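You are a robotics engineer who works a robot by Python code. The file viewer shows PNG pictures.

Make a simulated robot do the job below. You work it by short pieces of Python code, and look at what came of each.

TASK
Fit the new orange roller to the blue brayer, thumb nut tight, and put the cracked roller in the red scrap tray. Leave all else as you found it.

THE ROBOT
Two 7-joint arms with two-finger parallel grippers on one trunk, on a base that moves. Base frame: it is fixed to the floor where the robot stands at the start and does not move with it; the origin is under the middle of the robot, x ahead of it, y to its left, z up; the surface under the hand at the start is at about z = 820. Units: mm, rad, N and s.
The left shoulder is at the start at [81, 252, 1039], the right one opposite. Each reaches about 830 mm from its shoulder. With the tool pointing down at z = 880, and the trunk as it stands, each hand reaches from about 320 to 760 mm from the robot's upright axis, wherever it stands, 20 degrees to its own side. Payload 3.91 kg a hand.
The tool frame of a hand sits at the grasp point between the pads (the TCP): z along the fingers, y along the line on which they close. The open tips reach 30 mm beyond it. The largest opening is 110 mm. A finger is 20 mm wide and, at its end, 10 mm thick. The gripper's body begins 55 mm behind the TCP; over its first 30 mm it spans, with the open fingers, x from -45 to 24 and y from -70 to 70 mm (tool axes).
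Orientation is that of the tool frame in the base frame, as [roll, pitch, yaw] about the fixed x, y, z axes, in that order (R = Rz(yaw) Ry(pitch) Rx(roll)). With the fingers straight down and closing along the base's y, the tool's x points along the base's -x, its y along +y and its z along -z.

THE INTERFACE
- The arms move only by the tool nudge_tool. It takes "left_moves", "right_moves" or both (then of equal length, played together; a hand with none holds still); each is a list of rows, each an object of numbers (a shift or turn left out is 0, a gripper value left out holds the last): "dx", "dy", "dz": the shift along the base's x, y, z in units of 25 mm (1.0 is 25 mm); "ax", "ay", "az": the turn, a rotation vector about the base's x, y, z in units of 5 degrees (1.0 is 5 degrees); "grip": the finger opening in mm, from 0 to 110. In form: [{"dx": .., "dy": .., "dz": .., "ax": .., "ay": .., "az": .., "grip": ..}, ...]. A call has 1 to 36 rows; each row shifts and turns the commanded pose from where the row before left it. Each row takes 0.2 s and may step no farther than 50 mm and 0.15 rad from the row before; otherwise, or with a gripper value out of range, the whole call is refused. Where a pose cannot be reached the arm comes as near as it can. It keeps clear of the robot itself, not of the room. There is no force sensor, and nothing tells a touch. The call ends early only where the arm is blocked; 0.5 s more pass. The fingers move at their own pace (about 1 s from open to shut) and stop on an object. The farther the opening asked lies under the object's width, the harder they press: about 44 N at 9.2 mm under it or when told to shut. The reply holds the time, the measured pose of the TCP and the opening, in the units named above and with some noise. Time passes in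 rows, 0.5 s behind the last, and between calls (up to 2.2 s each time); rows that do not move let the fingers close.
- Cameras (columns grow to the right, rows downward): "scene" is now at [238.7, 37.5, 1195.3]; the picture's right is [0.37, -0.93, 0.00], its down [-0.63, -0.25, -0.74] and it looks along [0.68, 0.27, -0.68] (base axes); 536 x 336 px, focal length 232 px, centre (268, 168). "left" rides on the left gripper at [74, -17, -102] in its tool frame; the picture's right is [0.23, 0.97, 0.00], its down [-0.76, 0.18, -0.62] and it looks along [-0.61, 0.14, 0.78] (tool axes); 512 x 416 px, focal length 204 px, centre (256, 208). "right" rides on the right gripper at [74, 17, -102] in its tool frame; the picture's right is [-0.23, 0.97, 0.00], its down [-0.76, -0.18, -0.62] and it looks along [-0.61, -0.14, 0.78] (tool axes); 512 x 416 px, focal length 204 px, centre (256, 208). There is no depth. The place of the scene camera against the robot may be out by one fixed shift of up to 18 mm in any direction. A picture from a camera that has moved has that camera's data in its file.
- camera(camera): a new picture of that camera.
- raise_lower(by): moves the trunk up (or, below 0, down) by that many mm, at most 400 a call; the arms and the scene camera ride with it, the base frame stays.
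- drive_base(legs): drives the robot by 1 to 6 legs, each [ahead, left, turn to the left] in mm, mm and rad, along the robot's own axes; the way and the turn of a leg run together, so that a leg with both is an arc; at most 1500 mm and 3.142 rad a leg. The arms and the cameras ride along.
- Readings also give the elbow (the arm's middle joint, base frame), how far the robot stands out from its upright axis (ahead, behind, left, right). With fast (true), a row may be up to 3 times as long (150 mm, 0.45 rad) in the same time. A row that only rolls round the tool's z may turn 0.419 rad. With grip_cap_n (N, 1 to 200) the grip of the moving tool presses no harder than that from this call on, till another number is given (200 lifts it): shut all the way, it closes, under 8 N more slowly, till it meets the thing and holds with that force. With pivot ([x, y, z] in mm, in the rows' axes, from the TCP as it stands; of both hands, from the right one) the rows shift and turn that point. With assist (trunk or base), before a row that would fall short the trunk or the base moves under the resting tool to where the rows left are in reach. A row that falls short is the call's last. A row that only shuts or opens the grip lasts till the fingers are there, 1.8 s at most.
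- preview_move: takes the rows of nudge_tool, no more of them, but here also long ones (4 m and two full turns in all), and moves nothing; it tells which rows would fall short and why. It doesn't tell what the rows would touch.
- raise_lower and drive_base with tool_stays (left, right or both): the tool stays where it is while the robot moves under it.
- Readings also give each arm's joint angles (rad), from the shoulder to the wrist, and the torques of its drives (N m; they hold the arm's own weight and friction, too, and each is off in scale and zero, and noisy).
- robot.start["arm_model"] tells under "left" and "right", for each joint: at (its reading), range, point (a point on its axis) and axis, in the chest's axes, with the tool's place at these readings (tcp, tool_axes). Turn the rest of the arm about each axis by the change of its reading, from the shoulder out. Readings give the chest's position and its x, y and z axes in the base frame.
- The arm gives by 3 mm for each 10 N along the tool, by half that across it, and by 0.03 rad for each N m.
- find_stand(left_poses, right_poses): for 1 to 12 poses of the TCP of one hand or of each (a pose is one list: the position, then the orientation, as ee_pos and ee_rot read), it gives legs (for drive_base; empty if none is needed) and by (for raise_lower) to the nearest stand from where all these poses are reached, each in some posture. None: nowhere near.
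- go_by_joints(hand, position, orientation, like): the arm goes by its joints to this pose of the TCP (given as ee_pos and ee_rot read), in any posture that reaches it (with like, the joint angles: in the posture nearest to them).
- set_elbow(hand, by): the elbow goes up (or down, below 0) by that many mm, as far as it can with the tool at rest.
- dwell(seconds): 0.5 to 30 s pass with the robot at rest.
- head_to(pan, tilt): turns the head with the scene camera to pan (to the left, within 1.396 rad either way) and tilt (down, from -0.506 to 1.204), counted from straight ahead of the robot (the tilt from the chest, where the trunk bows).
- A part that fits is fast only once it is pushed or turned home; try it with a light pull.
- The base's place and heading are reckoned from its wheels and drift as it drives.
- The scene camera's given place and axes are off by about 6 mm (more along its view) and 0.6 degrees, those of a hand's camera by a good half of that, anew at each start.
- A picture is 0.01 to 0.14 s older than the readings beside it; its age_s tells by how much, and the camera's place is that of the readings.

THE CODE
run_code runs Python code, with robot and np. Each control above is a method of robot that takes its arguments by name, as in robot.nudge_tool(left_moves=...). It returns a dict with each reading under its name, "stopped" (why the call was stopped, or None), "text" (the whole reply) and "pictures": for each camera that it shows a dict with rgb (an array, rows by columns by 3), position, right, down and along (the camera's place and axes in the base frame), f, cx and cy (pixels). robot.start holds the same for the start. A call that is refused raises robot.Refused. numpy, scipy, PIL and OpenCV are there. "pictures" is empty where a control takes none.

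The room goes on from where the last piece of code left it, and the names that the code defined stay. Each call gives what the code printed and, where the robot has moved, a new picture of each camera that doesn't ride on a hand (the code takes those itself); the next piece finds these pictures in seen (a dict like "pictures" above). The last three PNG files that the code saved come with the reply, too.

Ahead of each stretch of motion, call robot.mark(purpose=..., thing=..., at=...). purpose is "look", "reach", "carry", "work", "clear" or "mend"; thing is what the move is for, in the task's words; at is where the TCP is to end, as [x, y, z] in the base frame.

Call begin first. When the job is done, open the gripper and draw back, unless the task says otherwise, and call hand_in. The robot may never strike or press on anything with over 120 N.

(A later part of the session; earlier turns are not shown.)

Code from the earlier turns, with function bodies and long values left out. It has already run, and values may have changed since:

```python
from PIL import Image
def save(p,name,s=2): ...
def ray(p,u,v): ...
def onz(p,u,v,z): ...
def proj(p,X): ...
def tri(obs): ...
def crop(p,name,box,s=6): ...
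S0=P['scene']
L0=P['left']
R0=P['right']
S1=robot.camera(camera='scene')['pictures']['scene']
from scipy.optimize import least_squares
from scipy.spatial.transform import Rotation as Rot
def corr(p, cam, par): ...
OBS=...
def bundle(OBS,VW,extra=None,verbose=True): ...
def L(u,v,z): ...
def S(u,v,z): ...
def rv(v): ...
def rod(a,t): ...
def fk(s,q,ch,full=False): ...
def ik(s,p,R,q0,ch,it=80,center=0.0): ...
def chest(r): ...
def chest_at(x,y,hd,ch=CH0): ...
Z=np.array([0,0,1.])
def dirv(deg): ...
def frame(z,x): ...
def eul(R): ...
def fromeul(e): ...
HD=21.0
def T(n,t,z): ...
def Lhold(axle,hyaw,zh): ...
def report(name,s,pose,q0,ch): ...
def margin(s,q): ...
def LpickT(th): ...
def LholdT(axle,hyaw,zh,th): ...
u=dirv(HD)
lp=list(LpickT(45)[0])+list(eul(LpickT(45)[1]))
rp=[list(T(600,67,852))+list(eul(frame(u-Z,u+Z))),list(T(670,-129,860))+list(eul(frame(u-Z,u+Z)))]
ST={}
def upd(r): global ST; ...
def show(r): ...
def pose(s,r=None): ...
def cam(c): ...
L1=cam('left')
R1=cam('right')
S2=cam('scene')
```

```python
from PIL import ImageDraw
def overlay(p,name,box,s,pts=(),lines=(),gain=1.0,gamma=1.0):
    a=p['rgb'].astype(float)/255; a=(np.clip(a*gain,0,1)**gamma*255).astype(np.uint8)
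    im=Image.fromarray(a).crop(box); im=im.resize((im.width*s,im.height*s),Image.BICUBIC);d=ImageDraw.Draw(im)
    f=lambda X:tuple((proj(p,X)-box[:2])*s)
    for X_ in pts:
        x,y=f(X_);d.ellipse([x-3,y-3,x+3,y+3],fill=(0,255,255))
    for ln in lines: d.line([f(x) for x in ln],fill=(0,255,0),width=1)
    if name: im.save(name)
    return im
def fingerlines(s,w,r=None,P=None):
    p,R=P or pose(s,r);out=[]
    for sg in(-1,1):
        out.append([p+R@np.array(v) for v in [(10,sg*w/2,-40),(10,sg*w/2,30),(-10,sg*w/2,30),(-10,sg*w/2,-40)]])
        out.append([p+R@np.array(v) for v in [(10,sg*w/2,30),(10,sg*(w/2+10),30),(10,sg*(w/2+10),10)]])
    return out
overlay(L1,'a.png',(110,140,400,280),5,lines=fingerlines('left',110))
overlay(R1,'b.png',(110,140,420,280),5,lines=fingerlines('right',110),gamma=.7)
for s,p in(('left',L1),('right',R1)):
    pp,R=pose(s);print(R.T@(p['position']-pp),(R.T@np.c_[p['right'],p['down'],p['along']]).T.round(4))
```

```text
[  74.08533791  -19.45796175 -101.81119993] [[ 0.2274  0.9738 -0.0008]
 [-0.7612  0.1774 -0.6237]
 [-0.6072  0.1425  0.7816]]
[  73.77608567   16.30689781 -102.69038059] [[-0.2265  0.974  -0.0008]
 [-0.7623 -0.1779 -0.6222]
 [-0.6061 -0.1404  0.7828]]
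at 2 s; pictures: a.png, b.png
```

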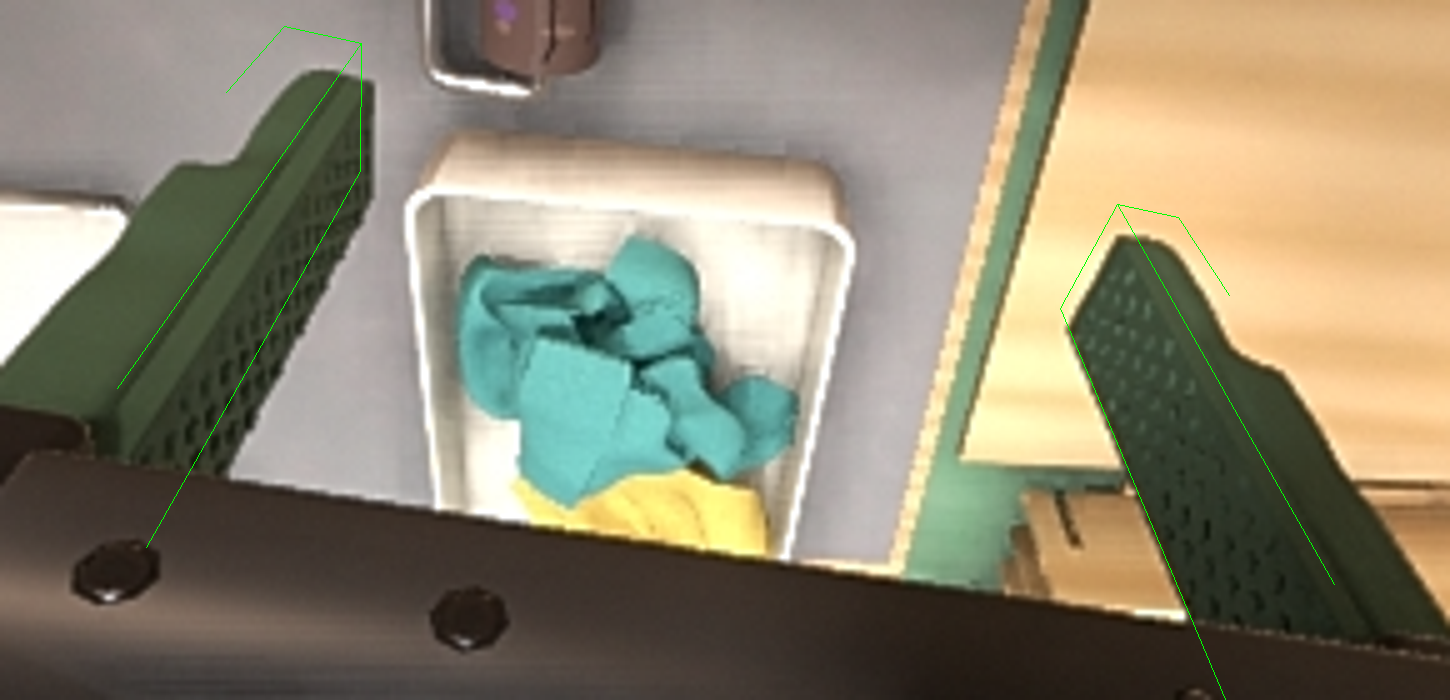

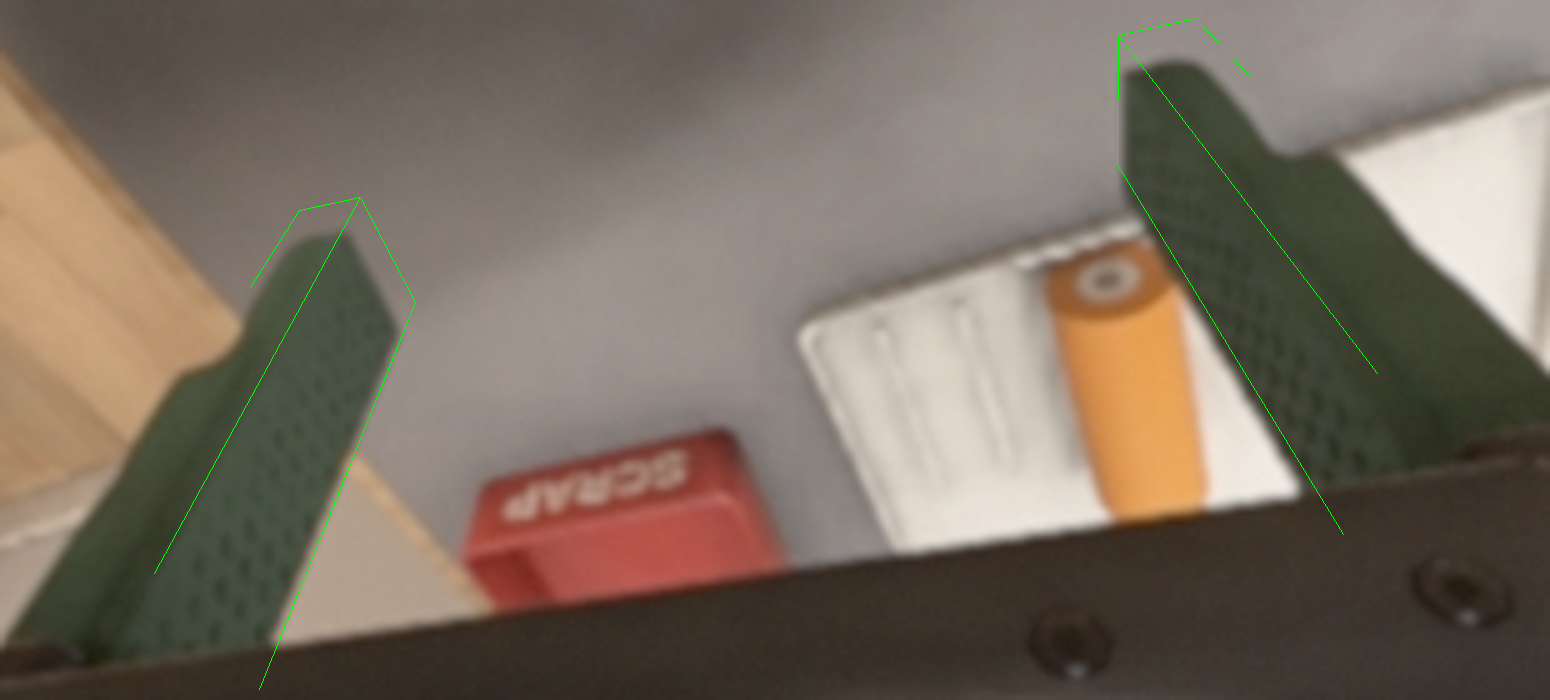

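```python
MOUNT={}
for s,p in(('left',L0),('right',R0)):
    pp,R=pose(s,robot.start);print(R.T@(p['position']-pp),(R.T@np.c_[p['right'],p['down'],p['along']]).T.round(4))
    U,_,Vt=np.linalg.svd(R.T@np.c_[p['right'],p['down'],p['along']])
    MOUNT[s]=(R.T@(p['position']-pp),U@Vt)
# symmetric average
pl,pr=MOUNT['left'][0],MOUNT['right'][0]*[1,-1,1];pm=(pl+pr)/2
Ml=MOUNT['left'][1];Mr=np.diag([1,-1,1])@MOUNT['right'][1]@np.diag([-1,1,1])
U,_,Vt=np.linalg.svd(Ml+Mr);Mm=U@Vt
MOUNT={'left':(pm,Mm),'right':(pm*[1,-1,1],np.diag([1,-1,1])@Mm@np.diag([-1,1,1]))}
print(MOUNT)
def toolof(p,s):
    Rc=np.c_[p['right'],p['down'],p['along']];U,_,Vt=np.linalg.svd(Rc);R=U@Vt@MOUNT[s][1].T
    return p['position']-R@MOUNT[s][0],R
print(toolof(L1,'left')[0],eul(toolof(L1,'left')[1]),toolof(R1,'right')[0])
VW={'S0':(S0,'scene',0),'S1':(S1,'scene',0),'L0':(L0,'left',0),'R0':(R0,'right',0),'S2':(S2,'scene',1),'L1':(L1,'left',1),'R1':(R1,'right',1)}
a=lambda u,v:('L1',100+u/9,55+v/9); b=lambda u,v:('S2',210+u/12,115+v/12); c=lambda u,v:('L1',u/9,165+v/9); d=lambda u,v:('R1',110+u/5,140+v/5)
OBS['hole']+=[c(527,178),d(1107,280)]
OBS['dot1']+=[a(1000,783),b(613,204)]
OBS['dot2']+=[a(1010,692),b(535,235)]
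OBS['trFL']+=[('S2',1039/3,471/3),('R1',852/2,317/2)]
OBS['trFR']+=[c(76,98),d(800,335),('S2',1400/3,692/3)]
OBS['trBL']+=[('S2',1173/3,360/3)]
OBS['rib1']+=[c(390,142),d(960,302),('S2',1303/3,628/3)]
OBS['rib2']+=[c(258,138),d(880,324),('S2',1352/3,659/3)]
OBS['tcorner']+=[('R1',164/2,248/2)]
OBS['mcorner']+=[('R1',186/2,260/2)]
OBS['hend']=[('S0',571/5,130+634/5),b(1028,885),('R1',908/2,64/2)]
OBS['bend1']+=[a(875,905),b(842,285)]
OBS['bend2']+=[a(838,555),b(603,425)]
OBS['scrapFRtop']+=[d(465,556)]
OBS['dot3']=[('L0',145+1172/8,135/8),a(1172,382)]
OBS['dot4']=[('L0',145+1053/8,243/8),a(1043,455),b(460,283)]
TIPS=[('left',1,-1,110+375/5,140+85/5),('left',-1,-1,110+375/5,140+207/5),('left',1,1,110+1120/5,140+237/5),('left',-1,1,110+1066/5,140+328/5),
('right',1,1,110+1126/5,140+75/5),('right',-1,1,110+1123/5,140+195/5),('right',1,-1,110+347/5,140+234/5),('right',-1,-1,110+395/5,140+326/5)]
def toolcam(s,par):
    p={'position':MOUNT[s][0],'right':MOUNT[s][1][:,0],'down':MOUNT[s][1][:,1],'along':MOUNT[s][1][:,2],'f':204.5,'cx':256.,'cy':208.}
    return corr(p,s,par)
def moveview(p,o):
    Rz=rv([0,0,o[2]]);q=dict(p);q['position']=Rz@p['position']+[o[0],o[1],0]
    for k in('right','down','along'):q[k]=Rz@p[k]
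    return q
def corr2(p,c,par):
    t=par[c].copy()
    if c=='scene': t[6:9]=rv([0,0,p.get('hd',0.2)])@t[6:9]
    return corr(p,c,{c:t})
S0['hd']=S1['hd']=0.0
def bundle2(OBS,VW,extra=None,nx=0,x0=None,verbose=True):
    names=list(OBS)
    X0=np.array([tri([(VW[v][0],a,b) for v,a,b in OBS[n]])[0] for n in names])
    sig=np.r_[4,4,7,[.008]*3,[9]*3,2,2,3,[.005]*3,2,2,3,[.005]*3,3,3,.006, 5,1.5,0.7]
    N=len(sig)
    def unpack(x):
        par={'scene':x[:9],'left':x[9:15],'right':x[15:21],'odo':x[21:24],'tip':x[24:27]+[27,9.5,55],'x':x[N:N+nx]}
        C={k:(corr2(p,c,par) if st else moveview(corr2(p,c,par),par['odo'])) for k,(p,c,st) in VW.items()}
        return par,x[N+nx:].reshape(-1,3),C
    def f(x):
        par,X,C=unpack(x);res=[x[:N]/sig]
        for n,Xi in zip(names,X):
            for v,a,b in OBS[n]: res.append((proj(C[v],Xi)-[a,b])/0.6)
        tz,tw,ty=par['tip'];tc={s:toolcam(s,par) for s in('left','right')}
        for s,sx,sy,a,b in TIPS: res.append((proj(tc[s],[sx*tw,sy*ty,tz])-[a,b])/0.5)
        if extra: res.append(extra(par,dict(zip(names,X)),C))
        return np.concatenate(res)
    s=least_squares(f,np.r_[np.zeros(N),x0 if nx else [],X0.ravel()],loss='soft_l1',f_scale=2,x_scale=np.r_[sig,np.ones(X0.size+nx)*3])
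    par,X,C=unpack(s.x)
    if verbose:
        for k in par: print(k,np.round(par[k],4))
        for n,Xi in zip(names,X): print(n,np.round(Xi,1),' '.join(v+str(np.round(proj(C[v],Xi)-[a,b],1).tolist()) for v,a,b in OBS[n]))
        tz,tw,ty=par['tip'];print([np.round(proj(toolcam(s,par),[sx*tw,sy*ty,tz])-[a,b],1).tolist() for s,sx,sy,a,b in TIPS])
    return par,dict(zip(names,X)),C
par,X,C=bundle2(OBS,VW)
```

```text
[  72.68431363  -18.07947828 -101.76572615] [[ 0.2281  0.9737 -0.0005]
 [-0.7627  0.1784 -0.6218]
 [-0.6052  0.1421  0.7832]]
[  73.32586728   16.24380422 -102.190391  ] [[-0.2261  0.9742  0.0016]
 [-0.7614 -0.1757 -0.624 ]
 [-0.6075 -0.1424  0.7814]]
{'left': (array([  73.00509045,  -17.16164125, -101.97805857]), array([[ 0.22711131, -0.76203512, -0.60640163],
       [ 0.97386825,  0.17704616,  0.14225078],
       [-0.00103901, -0.62286205,  0.78233099]])), 'right': (array([  73.00509045,   17.16164125, -101.97805857]), array([[-0.22711131, -0.76203512, -0.60640163],
       [ 0.97386825, -0.17704616, -0.14225078],
       [ 0.00103901, -0.62286205,  0.78233099]]))}
[ 237.50455082  562.88046881 1074.11471988] [-3.14097428  0.0041435  -2.93962256] [ 401.53904472  154.03921449 1007.45304423]
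scene [-0.936  -2.9502  3.104   0.0093  0.0049  0.0087 -3.5657  9.0974  5.7949]
left [-3.3629 -1.5742 -5.6233  0.0027  0.0006  0.0032]
right [ 0.4501 -1.8119  0.5719  0.0008 -0.0009 -0.0046]
odo [-1.0539 -0.6279 -0.0005]
tip [24.0386  9.0419 54.4132]
x []
hole [514.5 269.3 843.7] S0[0.1, -0.2] S1[0.2, 0.2] L0[0.4, -0.6] R0[0.3, 0.1] L1[-0.1, -0.1] R1[-0.2, 0.2]
dot1 [306.  512.3 858. ] L0[-0.0, -0.1] S1[0.1, 0.2] S0[-0.2, 0.1] L1[0.1, 0.0] S2[0.4, -0.1]
dot2 [289.6 509.5 857.8] L0[-0.1, -0.2] S1[-0.0, 0.0] S0[0.1, -0.3] L1[0.3, -0.2] S2[0.4, -0.1]
trFL [459.1 397.  831.3] S0[-0.3, 0.5] S1[0.0, 0.5] L0[-0.2, 1.2] S2[-0.1, -0.6] R1[-0.2, -0.3]
trFR [544.6 174.7 831. ] S1[-0.1, 0.2] L0[-0.3, 0.6] L1[0.1, 0.0] R1[0.3, 0.1] S2[-0.2, 0.4]
trBL [642.1 466.4 831.9] S0[-0.0, 0.2] S1[0.1, 0.2] L0[0.1, -0.4] S2[0.4, -0.6]
rib1 [536.2 228.6 824.4] S0[-0.3, 0.0] S1[0.1, 0.1] L0[-0.1, 0.0] L1[0.1, -0.1] R1[-0.4, -0.0] S2[-0.0, -0.4]
rib2 [546.3 202.  823.8] S0[-0.3, 0.2] S1[0.1, 0.1] L0[-0.2, 0.3] L1[0.2, -0.5] R1[-0.3, 0.3] S2[-0.0, -0.4]
tcorner [405.2 -86.7 816.5] S0[0.0, 0.1] R0[0.0, -0.4] R1[-0.0, 0.5]
mcorner [412.5 -75.6 816.8] S0[0.2, 0.0] R0[0.9, 0.1] R1[-0.4, -0.2]
hend [320.1 361.  827.3] S0[-0.0, 0.3] S2[0.2, 0.1] R1[0.2, 0.1]
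bend1 [346.5 496.1 839.1] S0[0.3, -0.3] S1[-0.1, -0.1] L0[0.1, -0.2] L1[0.2, -0.7] S2[0.5, -0.4]
bend2 [287.5 473.8 838.9] S0[0.1, -0.5] S1[0.2, -0.3] L0[0.1, -0.3] L1[-0.1, 0.3] S2[-0.4, 0.9]
scrapFRtop [628.3  47.2 856.6] S0[0.3, -0.3] S1[-0.3, -0.1] L0[-0.0, 0.4] R0[-0.1, -0.5] R1[-0.2, 0.1]
dot3 [234.7 517.9 851.9] L0[-0.0, -0.0] L1[0.0, 0.0]
dot4 [251.1 503.4 862.5] L0[-0.3, 0.2] L1[-0.0, 0.4] S2[-9.5, 0.2]
[[0.1, 0.2], [-0.3, -1.5], [-0.2, 0.2], [0.3, 0.6], [-0.3, -0.2], [0.1, -0.3], [-0.3, -0.2], [0.7, 0.7]]
at 2 s; pictures: none, as the robot has not moved
```

```python
from scipy.interpolate import PchipInterpolator, CubicSpline
from scipy.spatial.transform import RotationSpline, Slerp
def cc(p): return corr2(p,p['cam'],par)
l=C['L1']
def LA(u,v,z): return onz(l,100+u/9,55+v/9,z)
hf=LA(705,522,837.5);he=LA(88,415,834);ra=LA(1084,252,840);rb=LA(1062,872,840);nt=LA(1088,135,840)
print(hf,he,ra,rb,nt)
print('h yaw',np.degrees(np.arctan2(*(hf-he)[1::-1])),'axle yaw',np.degrees(np.arctan2(*(rb-ra)[1::-1])),np.linalg.norm(rb-ra),np.linalg.norm(nt-ra))
l=C['L0'];print(L(690,478,837.5),L(85,490,834),L(1061,25,840),L(1052,790,840))
CMD={'left':toolof(L1,'left'),'right':toolof(R1,'right')}
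GR={'left':110.,'right':110.}
def sample(s,wps,vmax=42,wmax=0.135,n=None,ease=2,start=None):
    p0,R0_=start or CMD[s]
    ps=[p0]+[np.array(w[0],float) for w in wps];Rs=[R0_]+[w[1] for w in wps]
    cost=[max(np.linalg.norm(ps[i+1]-ps[i])/(wps[i][3] if len(wps[i])>3 else vmax),Rot.from_matrix(Rs[i+1]@Rs[i].T).magnitude()/wmax,1e-3) for i in range(len(wps))]
    k=np.r_[0,np.cumsum(cost)]
    fp=PchipInterpolator(k,np.array(ps)) if len(k)>2 else (lambda t:ps[0]+np.outer(t/k[-1],ps[1]-ps[0]))
    fr=Slerp(k,Rot.from_matrix(Rs))
    g=[GR[s]]
    for w in wps: g.append(w[2] if len(w)>2 and w[2] is not None else g[-1])
    N=n or max(1,int(np.ceil(k[-1]+(0.5*ease if k[-1]>1 else 0))))
    while True:
        w=np.array([min(1,(i+1)/(ease+0.5),(N-i)/(ease+0.5)) if ease else 1 for i in range(N)]);t=np.clip(np.cumsum(w)/w.sum()*k[-1],0,k[-1])
        Pp=fp(t);Rr=fr(t).as_matrix()
        dp=np.linalg.norm(np.diff(np.r_[[p0],Pp],axis=0),axis=1).max()
        dr=max(Rot.from_matrix(b@a.T).magnitude() for a,b in zip([R0_]+list(Rr[:-1]),Rr))
        if n or (dp<49 and dr<max(0.148,wmax*1.04)):break
        N+=1
    return [(Pp[i],Rr[i],float(np.interp(t[i],k,g))) for i in range(N)]
def torows(s,seq,start=None):
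    p,R=start or CMD[s];rows=[];g0=GR[s]
    for P_,R_,g in seq:
        d=(P_-p)/25;a=np.degrees(Rot.from_matrix(R_@R.T).as_rotvec())/5
        row=dict(dx=float(d[0]),dy=float(d[1]),dz=float(d[2]),ax=float(a[0]),ay=float(a[1]),az=float(a[2]))
        if g is not None and abs(g-g0)>1e-6: row['grip']=float(g);g0=g
        rows.append(row);p,R=P_,R_
    return rows
def go(left=None,right=None,preview=False,quiet=False,**kw):
    seqs={s:q for s,q in(('left',left),('right',right)) if q}
    args={s+'_moves':torows(s,q) for s,q in seqs.items()}
    if preview:
        r=robot.preview_move(**args);print([len(q) for q in seqs.values()],r['text']);return r
    r=robot.nudge_tool(**args,**kw)
    for s,q in seqs.items():
        CMD[s]=(q[-1][0].copy(),q[-1][1].copy())
        if q[-1][2] is not None: GR[s]=q[-1][2]
    upd(r)
    if not quiet or r['stopped']: show(r)
    for s in seqs:
        p,R=pose(s);print(s,'err',(p-CMD[s][0]).round(1),np.degrees(Rot.from_matrix(R@CMD[s][1].T).as_rotvec()).round(2),'grip',r[s+'_grip_width'])
    return r
hdir=dirv(105.3);hv=hdir*np.cos(.04)+Z*np.sin(.04);mv=Z*np.cos(.04)-hdir*np.sin(.04)
RLp=frame(hv-mv,hv+mv)
cpt=hf-14*hv;pLp=cpt-15.5*RLp[:,2];print('grasp',pLp,eul(RLp))
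seq=sample('left',[(pLp+Z*65-hdir*10,RLp,50)])
go(left=seq,preview=True)
go(left=seq+sample('left',[(pLp,RLp,50)],start=seq[-1][:2]),preview=True)
```

```text
[291.74062631 451.45059303 837.5       ] [319.32790585 352.44500083 834.        ] [225.65253305 498.57071005 840.        ] [325.82239063 527.42027789 840.        ] [210.68440153 494.23589007 840.        ]
h yaw 105.57015772160447 axle yaw 16.06674324598708 104.24153650014895 15.583184061829705
[291.90521696 454.13444245 837.5       ] [317.04984318 353.20655988 834.        ] [225.81583986 499.40180592 840.        ] [323.22150308 527.00467024 840.        ]
grasp [298.43732295 426.97159289 847.45324817] [ 3.14159265 -0.82539816  1.8378317 ]
[14] every row is in reach
[17] every row is in reach
at 2 s; pictures: scene
```

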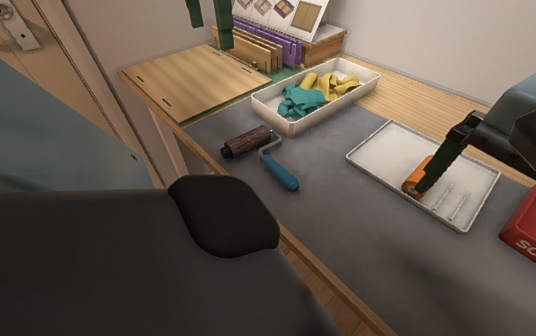

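```python
def prev(**w):
    args={}
    for s,wps in w.items():
        args[s+'_moves']=torows(s,[(np.array(a[0],float),a[1],None) for a in wps])
    r=robot.preview_move(**args);print(r['text']);return r
def Rdown(yaw): return frame(-Z,dirv(yaw))
def hold(axle,hyaw,zh):
    h=dirv(hyaw);m=np.cross(h,Z);R=frame(h-m,h+m)
    return (np.array([axle[0],axle[1],zh])-h*79-R[:,2]*15.5,R)
CH=chest(ST)
AX=T(465,20,0);print(AX)
for hy in(-85,-95,-105):
    H=hold(AX,hy,920)
    q=report('pick','left',(pLp,RLp),ST['left_joint angles'],CH);report('hold','left',H,q,CH)
    prev(left=[(pLp+Z*65,RLp),(pLp,RLp),(pLp+Z*90,RLp),(H[0]+[0,60,30],H[1])])
q=report('nut','right',(AX+Z*1002,Rdown(191)),ST['right_joint angles'],CH)
for y0,y1 in[(130,410),(150,390)]:
    ys=np.linspace(y0,y1,8)
    prev(right=[(AX+[10,-80,1050],Rdown(y0))]+[(AX+Z*1002,Rdown(y)) for y in ys])
```

```text
[426.94753933 185.31270507   0.        ]
pick [-0.39  2.45  0.63  2.31  1.51 -1.71 -0.09] 0.0 0.0 elbow [ 219.  504. 1169.] wrist [335. 292. 976.]
hold [-0.51  1.87  0.57  2.38  1.7   0.51  1.17] 0.0 0.0 elbow [  75.  593. 1067.] wrist [263. 396. 920.]
left hand would fall short: row 4 (row 4: joint 5 at its end (1 is at the shoulder); short by 17.0 mm and 0.367 rad; another posture of the arm reaches the last pose; with assist the robot looks for a place from which the rows are in reach)
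pick [-0.39  2.45  0.63  2.31  1.51 -1.71 -0.09] 0.0 0.0 elbow [ 219.  504. 1169.] wrist [335. 292. 976.]
hold [-0.59  1.9   0.7   2.22  1.14  0.48  1.76] 0.0 0.0 elbow [  88.  591. 1065.] wrist [302. 421. 920.]
left hand would fall short: row 4 (row 4: joint 1, 5 at its end (1 is at the shoulder); short by 16.0 mm and 0.314 rad; another posture of the arm reaches the last pose; with assist the robot looks for a place from which the rows are in reach)
pick [-0.39  2.45  0.63  2.31  1.51 -1.71 -0.09] 0.0 0.0 elbow [ 219.  504. 1169.] wrist [335. 292. 976.]
hold [-1.15  1.84  1.75  2.11  2.86 -0.41 -0.43] 104.1 0.677 elbow [  79.  593. 1024.] wrist [ 348.  442. 1035.]
left hand would fall short: row 4 (row 4: joint 1, 5 at its end (1 is at the shoulder); short by 17.0 mm and 0.297 rad; another posture of the arm reaches the last pose; with assist the robot looks for a place from which the rows are in reach)
nut [ 2.47 -0.06 -1.48  1.36  1.87 -1.7   1.47] 0.0 0.0 elbow [ 425. -120. 1143.] wrist [ 427.  185. 1192.]
every row is in reach
every row is in reach
at 2 s; pictures: scene
```

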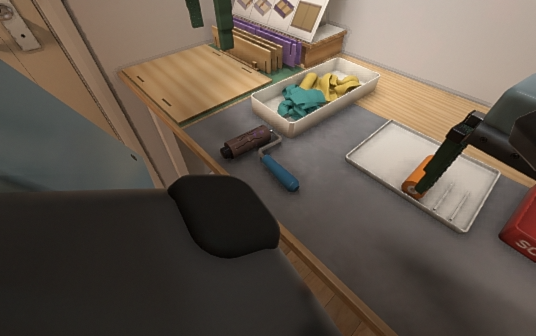

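```python
def jointpath(s,qa,qb,n,ch):
    return [fk(s,np.array(qa)+(np.array(qb)-np.array(qa))*t,ch) for t in np.linspace(0,1,n+1)[1:]]
qa=report('lift','left',(pLp+Z*70,RLp),[-0.39,2.45,0.63,2.31,1.51,-1.71,-0.09],CH)
for hy in(-90,-100):
  H=hold(AX,hy,920)
  for seed in([-0.55,1.9,0.65,2.3,1.4,0.5,1.5],[-0.55,1.9,0.65,2.3,-1.7,-0.5,-1.6]):
    qb,ep,er,pts=ik('left',H[0],H[1],seed,CH);print(hy,qb.round(2),ep,pts[3].round())
    jp=jointpath('left',qa,qb,14,CH)
    print([ (p.round().tolist()) for p,R in jp[::2]])
    print('axle z',[round((p+R@np.array([56,0,71]))[2]) for p,R in jp[::2]],'angle',sum(Rot.from_matrix(b[1]@a[1].T).magnitude() for a,b in zip(jp,jp[1:])))
    off=np.array([0,80,0])
    prev(left=[(pLp+Z*65,RLp),(pLp,RLp),(pLp+Z*70,RLp)]+[(p+off*i/13,R) for i,(p,R) in enumerate(jp)])
```

```text
lift [-0.15  2.45  0.63  2.33  1.66 -1.75 -0.21] 0.0 0.0 elbow [ 183.  497. 1220.] wrist [ 335.  292. 1046.]
-90 [-0.55  1.88  0.64  2.3   1.42  0.47  1.46] 0.00018759341252791483 [  79.  592. 1065.]
[[306.0, 412.0, 887.0], [325.0, 373.0, 840.0], [346.0, 330.0, 816.0], [368.0, 291.0, 813.0], [390.0, 264.0, 830.0], [407.0, 255.0, 861.0], [416.0, 264.0, 900.0]]
axle z [864, 787, 740, 729, 754, 808, 881] angle 2.9125272184258435
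left hand would fall short: row 16, 17 (row 16: joint 1, 5 at its end (1 is at the shoulder); short by 12.0 mm and 0.14 rad; another posture of the arm reaches the last pose; with assist the robot looks for a place from which the rows are in reach)
-90 [-0.55  1.88  0.63  2.3  -1.72 -0.47 -1.68] 0.00023684670618093185 [  79.  592. 1066.]
[[340.0, 436.0, 904.0], [418.0, 437.0, 901.0], [477.0, 420.0, 920.0], [506.0, 387.0, 949.0], [502.0, 347.0, 970.0], [474.0, 308.0, 970.0], [435.0, 282.0, 942.0]]
axle z [893, 895, 936, 989, 1025, 1019, 963] angle 3.516420447275065
every row is in reach
-100 [-0.49  2.    0.56  2.14  1.04  0.61  1.9 ] 3.3735355044603556e-06 [ 113.  582. 1089.]
[[315.0, 415.0, 889.0], [352.0, 383.0, 846.0], [388.0, 347.0, 824.0], [419.0, 314.0, 823.0], [440.0, 288.0, 839.0], [449.0, 274.0, 868.0], [441.0, 272.0, 902.0]]
axle z [865, 790, 745, 735, 761, 814, 884] angle 2.9701272083113968
left hand would fall short: row 16, 17 (row 16: joint 1, 5 at its end (1 is at the shoulder); short by 10.0 mm and 0.14 rad; another posture of the arm reaches the last pose; with assist the robot looks for a place from which the rows are in reach)
-100 [-0.49  2.    0.57  2.14 -2.1  -0.6  -1.24] 4.178183194408628e-06 [ 112.  582. 1088.]
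[[347.0, 440.0, 910.0], [438.0, 448.0, 921.0], [503.0, 432.0, 957.0], [531.0, 395.0, 996.0], [524.0, 348.0, 1015.0], [491.0, 304.0, 1001.0], [451.0, 278.0, 953.0]]
axle z [901, 924, 986, 1052, 1085, 1060, 977] angle 3.5773726055459374
every row is in reach
at 2 s; pictures: scene
```

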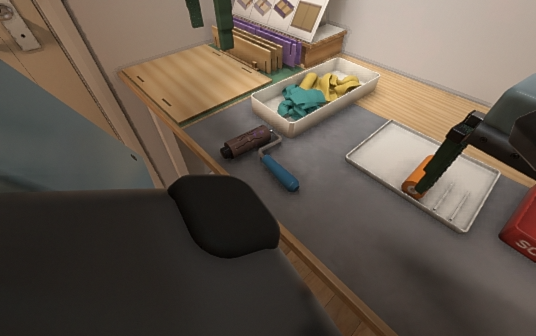

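```python
pre=pLp+Z*55-hdir*10
sl=sample('left',[(pre,RLp,52)])
Rsb=AX+[15,-70,1068]
sr=sample('right',[(Rsb,Rdown(135),56)],n=len(sl))
r=go(left=sl,right=sr,preview=True)
if 'every row' in r['text']:
    robot.mark(purpose='reach',thing='blue brayer',at=pre.tolist())
    go(left=sl,right=sr)
    L2=cam('left');save(L2,'left.png')
```

```text
[14, 14] every row is in reach
t 6.2 stopped None
left [303.7, 419.1, 900.6] [-3.14, -0.828, 1.834] grip 51.7 q [-0.227, 2.478, 0.651, 2.314, 1.646, -1.738, -0.169] tq [12.77, 3.3, 4.62, -3.17, -0.11, -0.64, 0.1] elb [201.9, 491.0, 1209.9]
right [443.2, 117.3, 1067.5] [-3.141, -0.003, 2.359] grip 56.0 q [2.555, 0.12, -1.403, 1.461, 1.955, -1.812, 2.407] tq [18.2, 1.46, 6.24, -4.25, 0.33, -0.4, -0.09] elb [431.5, -180.6, 1175.4]
base [2.3, 2.3, 0.199] chest [63.5, 13.8, 1050.4] [0.8164, 0.1661, -0.5531] out [518.0, 316.0, 520.0, 327.0]
["left joints allow a turn about the tool's z of: [2.793, -3.142]", "right joints allow a turn about the tool's z of: [0.698, -5.411]"]
left err [ 2.6  1.8 -1.9] [ 0.13  0.1  -0.15] grip 51.7
right err [ 1.3  2.  -0.5] [0.1  0.15 0.16] grip 56.0
at 6 s; pictures: scene, left.png
```

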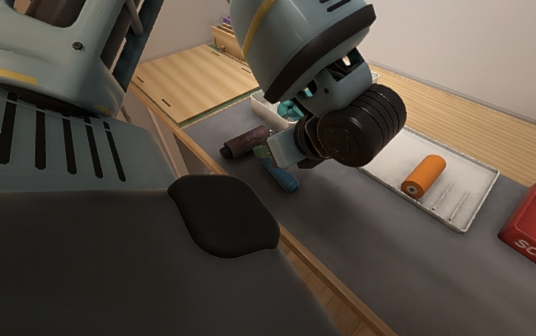

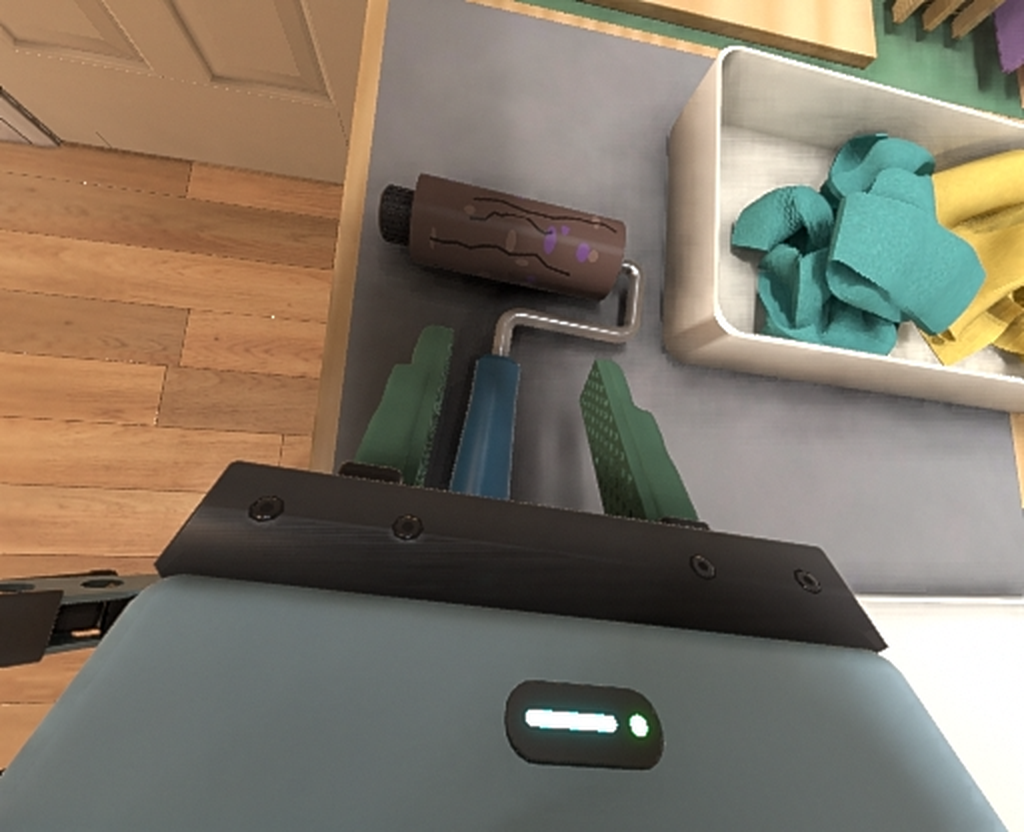

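```python
L2=cam('left');R2=cam('right');S3=cam('scene')
print(toolof(L2,'left')[0],toolof(R2,'right')[0])
overlay(L2,'a.png',(180,75,340,260),7,pts=[],gamma=.8)
save(R2,'right.png')
l2=cc(L2)
for k in('dot1','dot2','bend1','bend2'):print(k,(proj(l2,X[k])-[180,75])*7)
print((proj(l2,hf)-[180,75])*7)
```

```text
[303.54401689 421.28555527 903.06400645] [ 443.3781343   116.66811462 1069.36283281]
dot1 [785.47941161 363.09102395]
dot2 [668.65548775 325.19954623]
bend1 [943.42577987 643.99359833]
bend2 [526.10986648 595.62209424]
[487.85922286 748.04948023]
at 6 s; pictures: a.png, right.png
```

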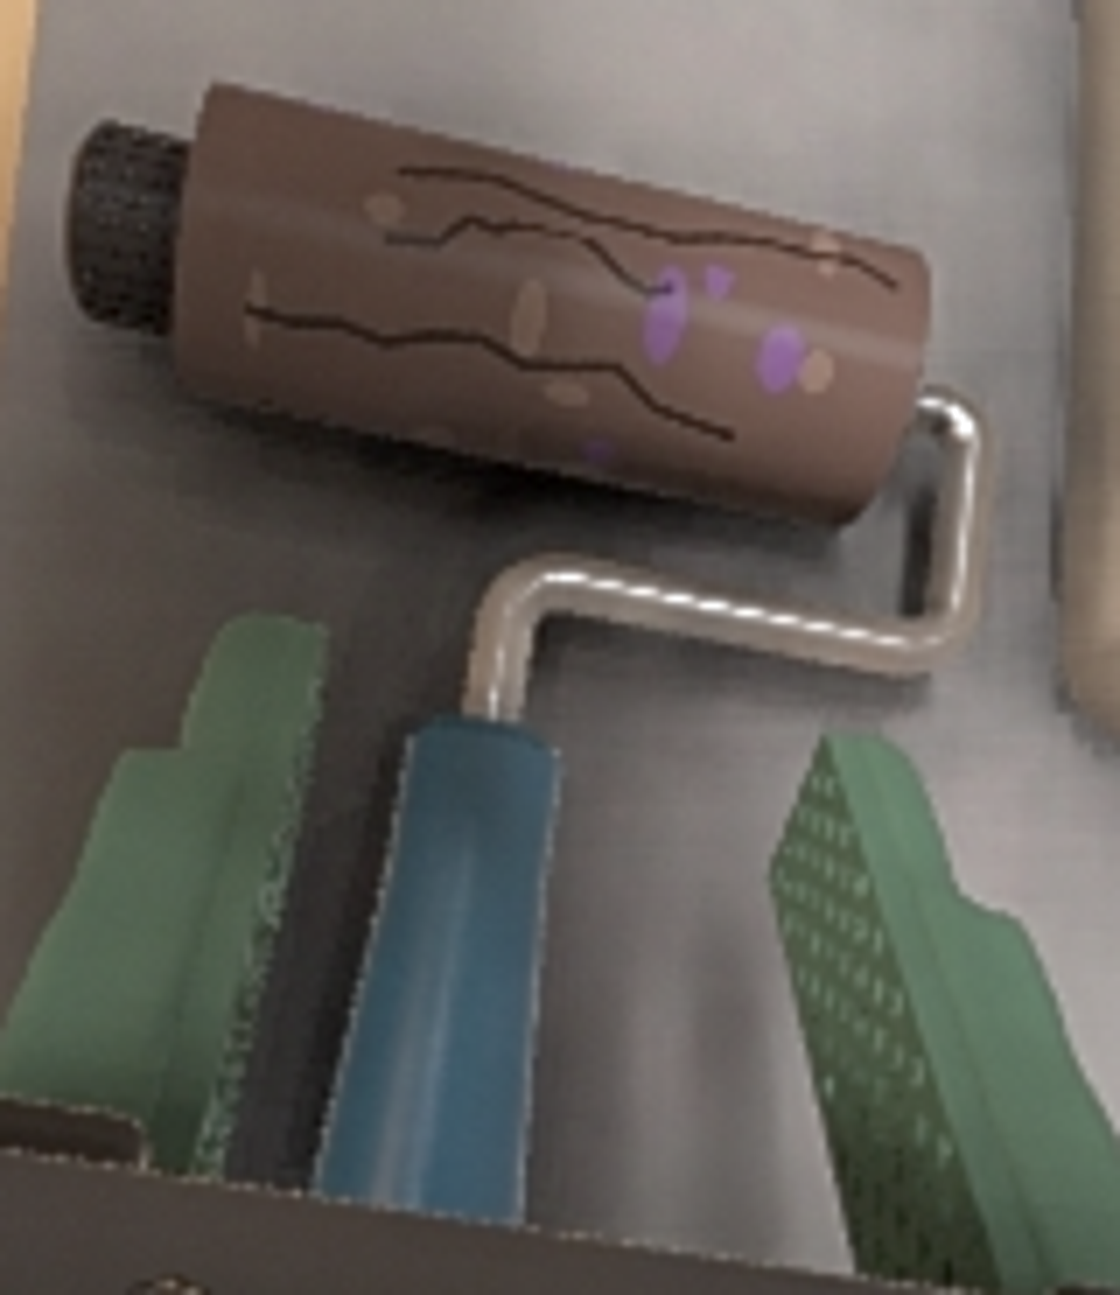

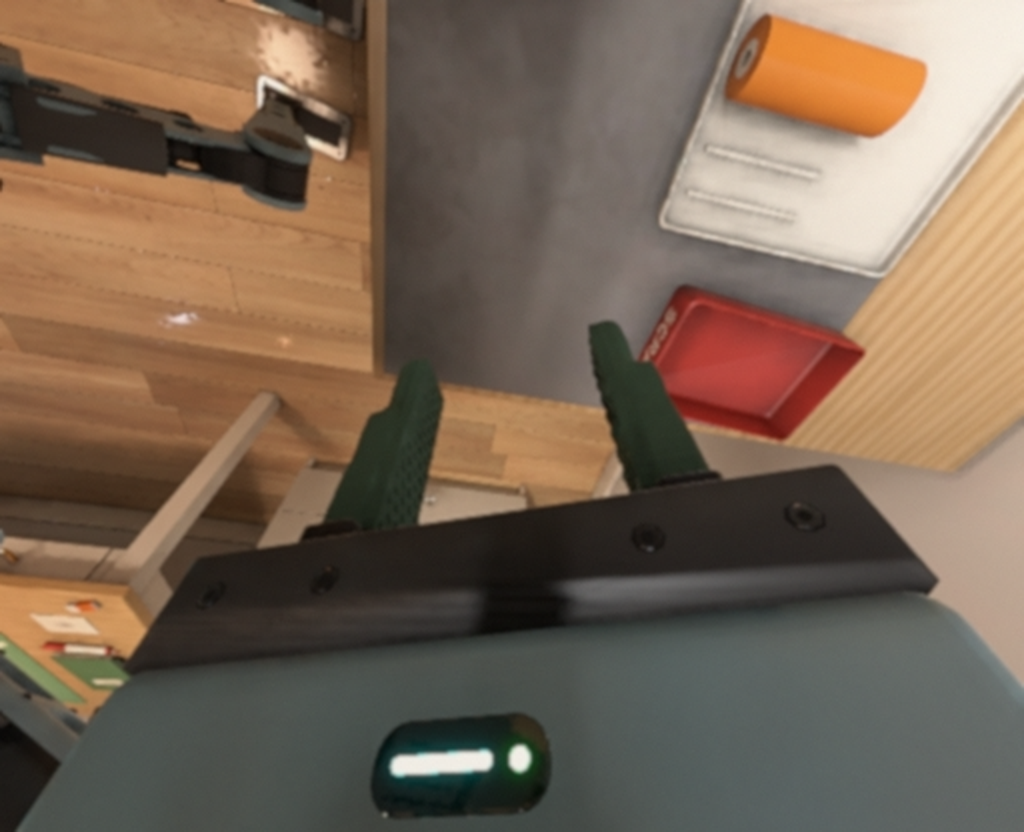

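```python
show(robot.dwell(seconds=0.5))
for s in('left','right'):
    p=cam(s);pp,R=pose(s);print(s,toolof(p,s)[0],R.T@(p['position']-pp),np.degrees(Rot.from_matrix(R.T@toolof(p,s)[1]).as_rotvec()))
    p=cam(s);print(toolof(p,s)[0])
```

```text
t 6.7 stopped None
left [303.7, 419.2, 900.7] [-3.14, -0.828, 1.834] grip 51.7 q [-0.227, 2.478, 0.651, 2.314, 1.646, -1.738, -0.169] tq [12.72, 2.99, 4.79, -3.21, -0.13, -0.59, 0.11] elb [201.9, 491.0, 1209.9]
right [443.1, 117.5, 1067.6] [-3.141, -0.002, 2.359] grip 56.0 q [2.555, 0.12, -1.403, 1.459, 1.955, -1.812, 2.407] tq [18.0, 1.53, 6.13, -4.04, 0.32, -0.33, -0.07] elb [431.5, -180.6, 1175.4]
base [2.2, 2.3, 0.199] chest [63.5, 13.9, 1050.4] [0.8164, 0.1661, -0.5531] out [518.0, 316.0, 521.0, 327.0]
left [303.55976904 421.46109143 903.1594868 ] [  76.59894967  -16.66790956 -101.81243392] [ 0.0190798  -0.15708232  0.00546159]
[303.55976904 421.46109143 903.1594868 ]
right [ 443.30002906  116.85201247 1069.48128971] [  72.35576116   17.04077743 -103.8656138 ] [0.05832201 0.01792487 0.07449133]
[ 443.30002906  116.85201247 1069.48128971]
at 7 s; pictures: scene
```

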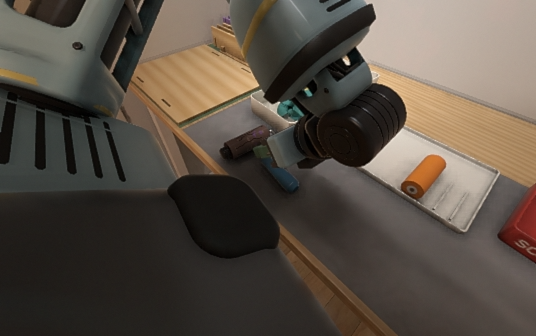

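```python
MOUNT['left']=(np.array([74.,-17,-102]),MOUNT['left'][1]);MOUNT['right']=(np.array([74.,17,-102]),MOUNT['right'][1])
e=lambda u,v:('L2',180+u/7,75+v/7)
VW.update({'L2':(L2,'left',1),'R2':(R2,'right',1),'S3':(S3,'scene',1)})
OBS['dot1']+=[e(781,359)];OBS['dot2']+=[e(667,318)]
OBS['dot4']=OBS['dot4'][:2]+[e(385,208)]
OBS['dot5']=[('L0',145+993/8,424/8),a(995,578),b(460,283),e(528,318)]
OBS['hole']+=[('R2',745/2,59/2)]
OBS['trFR']+=[('R2',661/2,222/2)]
OBS['rib1']+=[('R2',706/2,150/2)];OBS['rib2']+=[('R2',688/2,194/2)]
OBS['mcorner']+=[('R2',385/2,374/2)]
OBS['scrapBL']=[('R2',863/2,351/2),('L1',275/9,165+795/9)]
OBS['scrapBR']=[('R2',781/2,437/2),('L0',290/5,120+690/5)]
OBS['scrapFL']=[('R2',681/2,288/2),('L0',270/5,120+422/5),('R1',110+752/5,140+505/5)]
par,X,C=bundle2(OBS,VW)
```

```text
scene [ 0.4572 -3.1032  2.7315  0.0089  0.004   0.0103 -4.0142 11.1506  5.2685]
left [-3.5723 -1.5918 -5.872   0.0039 -0.0011  0.0051]
right [ 0.3491 -1.1422  0.3666  0.0067  0.0019 -0.004 ]
odo [-1.5949 -0.7852 -0.0002]
tip [25.9488  9.2008 55.2465]
x []
hole [511.7 269.4 845.5] S0[-0.0, -0.1] S1[0.1, 0.2] L0[0.3, -0.5] R0[0.3, 0.0] L1[-0.1, 0.0] R1[-0.1, 0.1] R2[-0.0, 0.2]
dot1 [304.8 511.6 859.7] L0[-0.1, -0.0] S1[-0.0, 0.2] S0[-0.1, 0.2] L1[0.1, 0.0] S2[0.1, -0.2] L2[0.1, 0.0]
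dot2 [288.5 508.9 859.7] L0[-0.1, -0.1] S1[-0.2, -0.1] S0[0.0, -0.4] L1[0.4, -0.1] S2[0.1, -0.2] L2[-0.1, 0.2]
trFL [457.  396.5 833.1] S0[-0.3, 0.6] S1[-0.1, 0.4] L0[-0.3, 1.4] S2[-0.2, -0.6] R1[-0.2, -0.3]
trFR [540.5 175.8 833.5] S1[-0.5, 0.1] L0[-0.4, 0.5] L1[0.0, 0.0] R1[0.6, -0.0] S2[-0.6, 0.3] R2[0.1, 1.2]
trBL [638.9 465.2 833.5] S0[-0.0, 0.3] S1[0.0, 0.2] L0[0.1, -0.4] S2[0.4, -0.7]
rib1 [533.8 228.6 825.9] S0[-0.1, 0.0] S1[0.3, 0.2] L0[-0.0, 0.3] L1[0.2, 0.2] R1[-0.7, 0.2] S2[0.2, -0.2] R2[-0.4, -0.9]
rib2 [543.9 202.3 825.4] S0[-0.2, 0.2] S1[0.2, 0.2] L0[-0.1, 0.6] L1[0.4, -0.2] R1[-0.5, 0.6] S2[0.3, -0.2] R2[-0.5, -0.9]
tcorner [403.8 -85.3 816.7] S0[0.0, 0.1] R0[0.1, -0.3] R1[-0.1, 0.4]
mcorner [411.2 -74.4 817.2] S0[0.4, -0.0] R0[0.9, 0.4] R1[-0.7, -0.2] R2[0.0, -1.0]
hend [318.6 360.3 830.2] S0[-0.1, 0.2] S2[0.2, 0.1] R1[0.1, 0.1]
bend1 [345.1 495.4 840.8] S0[0.3, -0.3] S1[-0.2, -0.1] L0[0.0, -0.1] L1[0.2, -0.7] S2[0.3, -0.4]
bend2 [286.4 473.3 840.6] S0[0.1, -0.4] S1[-0.0, -0.3] L0[0.1, -0.2] L1[-0.1, 0.3] S2[-0.6, 0.9]
scrapFRtop [624.   48.7 858.4] S0[0.1, -0.2] S1[-0.4, 0.0] L0[0.0, 0.4] R0[-0.1, -0.4] R1[-0.6, 0.3]
dot3 [233.8 517.4 854.1] L0[-0.0, -0.0] L1[0.0, 0.0]
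dot4 [249.9 502.9 862.4] L0[-0.3, 0.2] L1[0.3, -0.1] L2[-0.1, -0.1]
dot5 [272.  500.6 859. ] L0[0.1, -0.0] L1[-0.1, -0.2] S2[0.5, 0.2] L2[0.0, -0.2]
scrapBL [746.3 195.  861.5] R2[0.0, 0.0] L1[-0.0, -0.1]
scrapBR [780.   95.2 855.4] R2[0.2, 0.2] L0[-0.1, -0.4]
scrapFL [585.3 158.  865.6] R2[9.0, 0.9] L0[-0.5, -0.9] R1[0.3, -1.8]
[[0.1, 0.3], [-0.3, -1.3], [-0.2, 0.1], [0.4, 0.5], [-0.4, -0.2], [0.0, -0.2], [-0.2, -0.2], [0.7, 0.9]]
at 7 s; pictures: none, as the robot has not moved
```

```python
l2=cc(L2)
E=lambda u,v,z:onz(l2,180+u/7,75+v/7,z)
h1=E(484,760,839.3);h2=E(422,1205,837.3);w=E(495,715,839.5)
print(h1,h2,w,np.degrees(np.arctan2(*(h1-h2)[1::-1])),'dia',np.linalg.norm(E(408,752,839.3)-E(560,768,839.3)),np.linalg.norm(E(318,1192,837.3)-E(526,1220,837.3)))
print('wire',np.linalg.norm(E(465,700,839.5)-E(527,705,839.5)))
ra=E(195,240,841.5);rb=E(895,392,841.5);print(ra,rb,np.degrees(np.arctan2(*(rb-ra)[1::-1])))
print('wire long',np.degrees(np.arctan2(*(E(900,650,840.5)-E(570,583,840.5))[1::-1])))
hf=LA(705,522,839.5) if False else onz(C['L1'],100+705/9,55+522/9,839.5);print(hf)
pt,Rt=toolof(L2,'left');print(pt,eul(Rt))
hdir=dirv(105.3);hv=hdir*np.cos(.04)+Z*np.sin(.04)
lat=np.cross(Z,hdir)
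hf2=hf+lat*((h1-hf)@lat)
tgt=hf2-14*hv-14.5*Rt[:,2];print(tgt,tgt-pt)
```

```text
[291.3454301  449.17716687 839.3       ] [308.76404117 390.35459224 837.3       ] [290.0979384  455.70813372 839.5       ] 106.49513805348025 dia 21.356427833109304 28.08264053213067
wire 8.763513202147102
[224.14844017 498.82122097 841.5       ] [324.05405118 528.2037079  841.5       ] 16.388739964131396
wire long 15.65588282834926
[290.38498571 451.09939311 839.5       ]
[303.55865461 420.60732495 902.31818898] [-3.13927541 -0.82556832  1.83303842]
[297.27569074 427.43354115 848.77314415] [ -6.28296388   6.8262162  -53.54504483]
at 7 s; pictures: none, as the robot has not moved
```

```python
CMD['left']=pose('left');CMD['right']=pose('right')
p,R=CMD['left'];R2_=rv([0,0,np.radians(1.0)])@R
g=p+[-6.3,6.8,-53.0]
robot.mark(purpose='reach',thing='blue brayer',at=g.tolist())
sl=sample('left',[(g,R2_,40,22)])
sl+=[(g,R2_,0.)]
go(left=sl)
L3=cam('left');print(toolof(L3,'left')[0]);save(L3,'left.png')
```

```text
t 8.5 stopped None
left [297.0, 425.9, 849.5] [-3.14, -0.832, 1.854] grip 23.7 q [-0.363, 2.477, 0.611, 2.309, 1.538, -1.693, -0.073] tq [12.76, 3.01, 4.36, -1.82, 0.04, -0.72, 0.09] elb [220.9, 500.0, 1174.6]
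right [443.2, 117.5, 1067.6] [-3.141, -0.002, 2.359] grip 56.0 q [2.56, 0.119, -1.401, 1.457, 1.957, -1.815, 2.405] tq [17.87, 1.85, 6.1, -4.09, 0.33, -0.34, -0.04] elb [430.6, -181.5, 1172.5]
base [2.3, 2.3, 0.199] chest [62.7, 11.9, 1048.6] [0.8155, 0.1658, -0.5545] out [518.0, 316.0, 522.0, 327.0]
["left joints allow a turn about the tool's z of: [2.793, -2.967]"]
left err [-0.4 -0.1  1.8] [0.22 0.06 0.15] grip 23.7
[297.01248137 425.57781767 848.40970176]
at 9 s; pictures: scene, left.png
```

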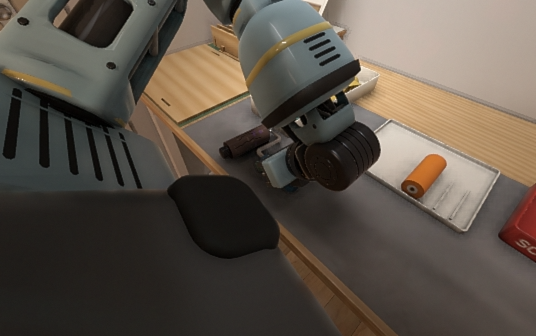

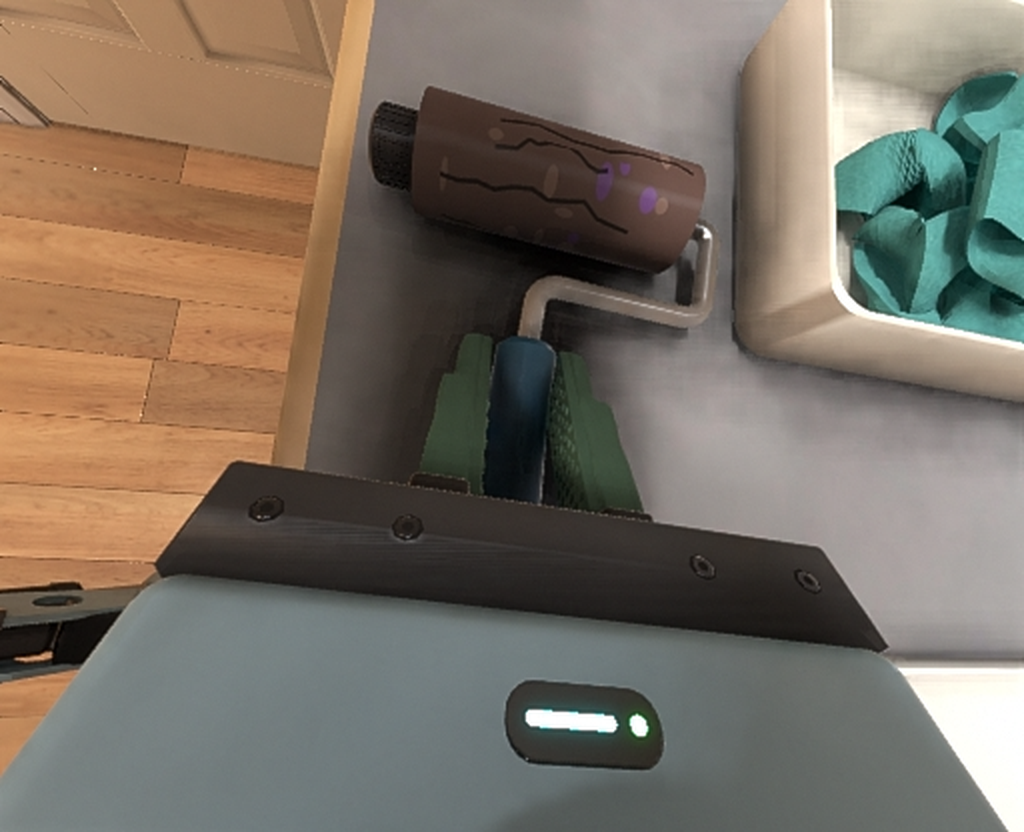

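```python
GRASP_L=(CMD['left'][0].copy(),CMD['left'][1].copy());GRASP_Lcam=toolof(L3,'left');GRASP_q=ST['left_joint angles']
CH=chest(ST)
pt,Rt=GRASP_Lcam
# brayer key points in tool frame
a_dir=(ra-rb)/np.linalg.norm(ra-rb)
BP={'nut':ra+a_dir*16,'rb':rb-a_dir*12,'hend':np.array([319,356,835.]),'wire':X['bend1'],'ctr':(ra+rb)/2}
BPt={k:Rt.T@(v-pt) for k,v in BP.items()};print(BPt)
def hold2(axle,hyaw,zh):
    h=dirv(hyaw);m=np.cross(h,Z);R=frame(h-m,h+m);c=BPt['ctr']
    return (np.array([axle[0],axle[1],zh])-R@np.array([c[0],0,c[2]]),R)
H=hold2(AX,-93,920);print(H[0])
qa,_,_,_=ik('left',GRASP_L[0]+Z*60,GRASP_L[1],GRASP_q,CH)
qb,ep,er,pts=ik('left',H[0],H[1],[-0.55,1.9,0.65,2.3,-1.7,-0.5,-1.6],CH);print(qa.round(2),qb.round(2))
n=12
jp=jointpath('left',qa,qb,n,CH)
p0=GRASP_L[0]
ctrl=np.array([p0+Z*60,[350,425,965],[455,380,935],[455,320,920],H[0]])
def bez(c,t):
    c=np.array(c,float)
    while len(c)>1:c=c[:-1]*(1-t)+c[1:]*t
    return c[0]
wps=[(p0+Z*55,GRASP_L[1],None,25)]+[(bez(ctrl,(i+1)/n),jp[i][1] if i<n-1 else H[1]) for i in range(n)]
sl=sample('left',wps,wmax=.14)
for p,R,g in sl[::2]:
    print(p.round(),{k:(p+R@v).round().astype(int).tolist() for k,v in BPt.items() if k!='ctr'},'cam',(p+R@[74,-17,-102]).round(),'wr',(p-190*R[:,2]).round())
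go(left=sl,preview=True);
```

```text
{'nut': array([ 55.97528484, -65.41854715,  71.69585761]), 'rb': array([56.43120831, 66.71740918, 71.67249874]), 'hend': array([-59.12734596,   1.65867457, -44.78336239]), 'wire': array([30.66005917, 65.75972618, 44.46785511]), 'ctr': array([56.21014736,  2.64941908, 71.68382462])}
[420.75397845 276.19609839 920.        ]
[-0.2   2.43  0.65  2.33  1.65 -1.77 -0.18] [-0.52  1.9   0.61  2.26 -1.88 -0.49 -1.5 ]
[297. 426. 860.] {'nut': [209, 495, 853], 'rb': [336, 532, 853], 'hend': [319, 356, 847], 'wire': [346, 496, 853]} cam [288. 397. 984.] wr [336. 292. 989.]
[297. 426. 903.] {'nut': [209, 495, 895], 'rb': [336, 532, 896], 'hend': [319, 356, 889], 'wire': [346, 496, 895]} cam [ 288.  397. 1026.] wr [ 336.  292. 1031.]
[317. 424. 924.] {'nut': [250, 511, 903], 'rb': [380, 518, 922], 'hend': [324, 351, 914], 'wire': [381, 480, 923]} cam [ 284.  403. 1044.] wr [ 305.  289. 1057.]
[339. 418. 933.] {'nut': [298, 519, 907], 'rb': [422, 494, 943], 'hend': [329, 346, 922], 'wire': [414, 458, 943]} cam [ 285.  406. 1048.] wr [ 277.  291. 1059.]
[361. 410. 938.] {'nut': [348, 519, 915], 'rb': [458, 463, 963], 'hend': [335, 343, 921], 'wire': [441, 430, 959]} cam [ 292.  407. 1045.] wr [ 254.  297. 1047.]
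[381. 400. 940.] {'nut': [397, 511, 928], 'rb': [484, 426, 980], 'hend': [343, 342, 913], 'wire': [460, 398, 971]} cam [ 300.  404. 1038.] wr [ 239.  306. 1024.]
[399. 389. 939.] {'nut': [439, 493, 944], 'rb': [499, 385, 991], 'hend': [353, 345, 900], 'wire': [472, 365, 976]} cam [ 310.  398. 1029.] wr [231. 319. 996.]
[414. 376. 937.] {'nut': [472, 468, 964], 'rb': [505, 344, 996], 'hend': [365, 349, 887], 'wire': [476, 332, 975]} cam [ 318.  390. 1019.] wr [230. 335. 966.]
[425. 362. 934.] {'nut': [494, 436, 983], 'rb': [502, 304, 993], 'hend': [379, 354, 876], 'wire': [474, 302, 968]} cam [ 324.  379. 1009.] wr [235. 352. 939.]
[433. 349. 931.] {'nut': [505, 399, 1000], 'rb': [493, 268, 983], 'hend': [394, 359, 869], 'wire': [468, 275, 955]} cam [327. 367. 998.] wr [245. 369. 916.]
[437. 335. 927.] {'nut': [506, 358, 1013], 'rb': [480, 237, 966], 'hend': [407, 364, 866], 'wire': [460, 254, 938]} cam [327. 354. 988.] wr [256. 385. 901.]
[439. 321. 925.] {'nut': [499, 316, 1019], 'rb': [466, 213, 943], 'hend': [420, 366, 869], 'wire': [451, 237, 919]} cam [324. 341. 977.] wr [268. 399. 893.]
[437. 308. 922.] {'nut': [484, 275, 1019], 'rb': [452, 196, 918], 'hend': [429, 366, 877], 'wire': [443, 227, 898]} cam [319. 328. 965.] wr [279. 409. 892.]
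[432. 295. 921.] {'nut': [464, 237, 1011], 'rb': [440, 186, 891], 'hend': [435, 363, 890], 'wire': [436, 221, 879]} cam [311. 317. 954.] wr [287. 416. 898.]
[426. 283. 920.] {'nut': [441, 203, 997], 'rb': [431, 184, 867], 'hend': [436, 355, 907], 'wire': [430, 221, 862]} cam [303. 307. 943.] wr [292. 418. 910.]
[421. 276. 920.] {'nut': [427, 185, 985], 'rb': [427, 185, 853], 'hend': [435, 349, 918], 'wire': [428, 223, 854]} cam [298. 302. 937.] wr [294. 417. 920.]
[31] left hand would fall short: row 7, 8, 9, 10, 11, 12, 13, 14, 15, 16, 17, 18, 19, 20, 21, 22, 23, 24, 25, 26, 27, 28, 29, 30 (row 7: joint 4 at its end (1 is at the shoulder); short by 4.0 mm and 0.052 rad; another posture of the arm reaches the last pose; with assist the robot looks for a place from which the rows are in reach)
at 9 s; pictures: scene
```

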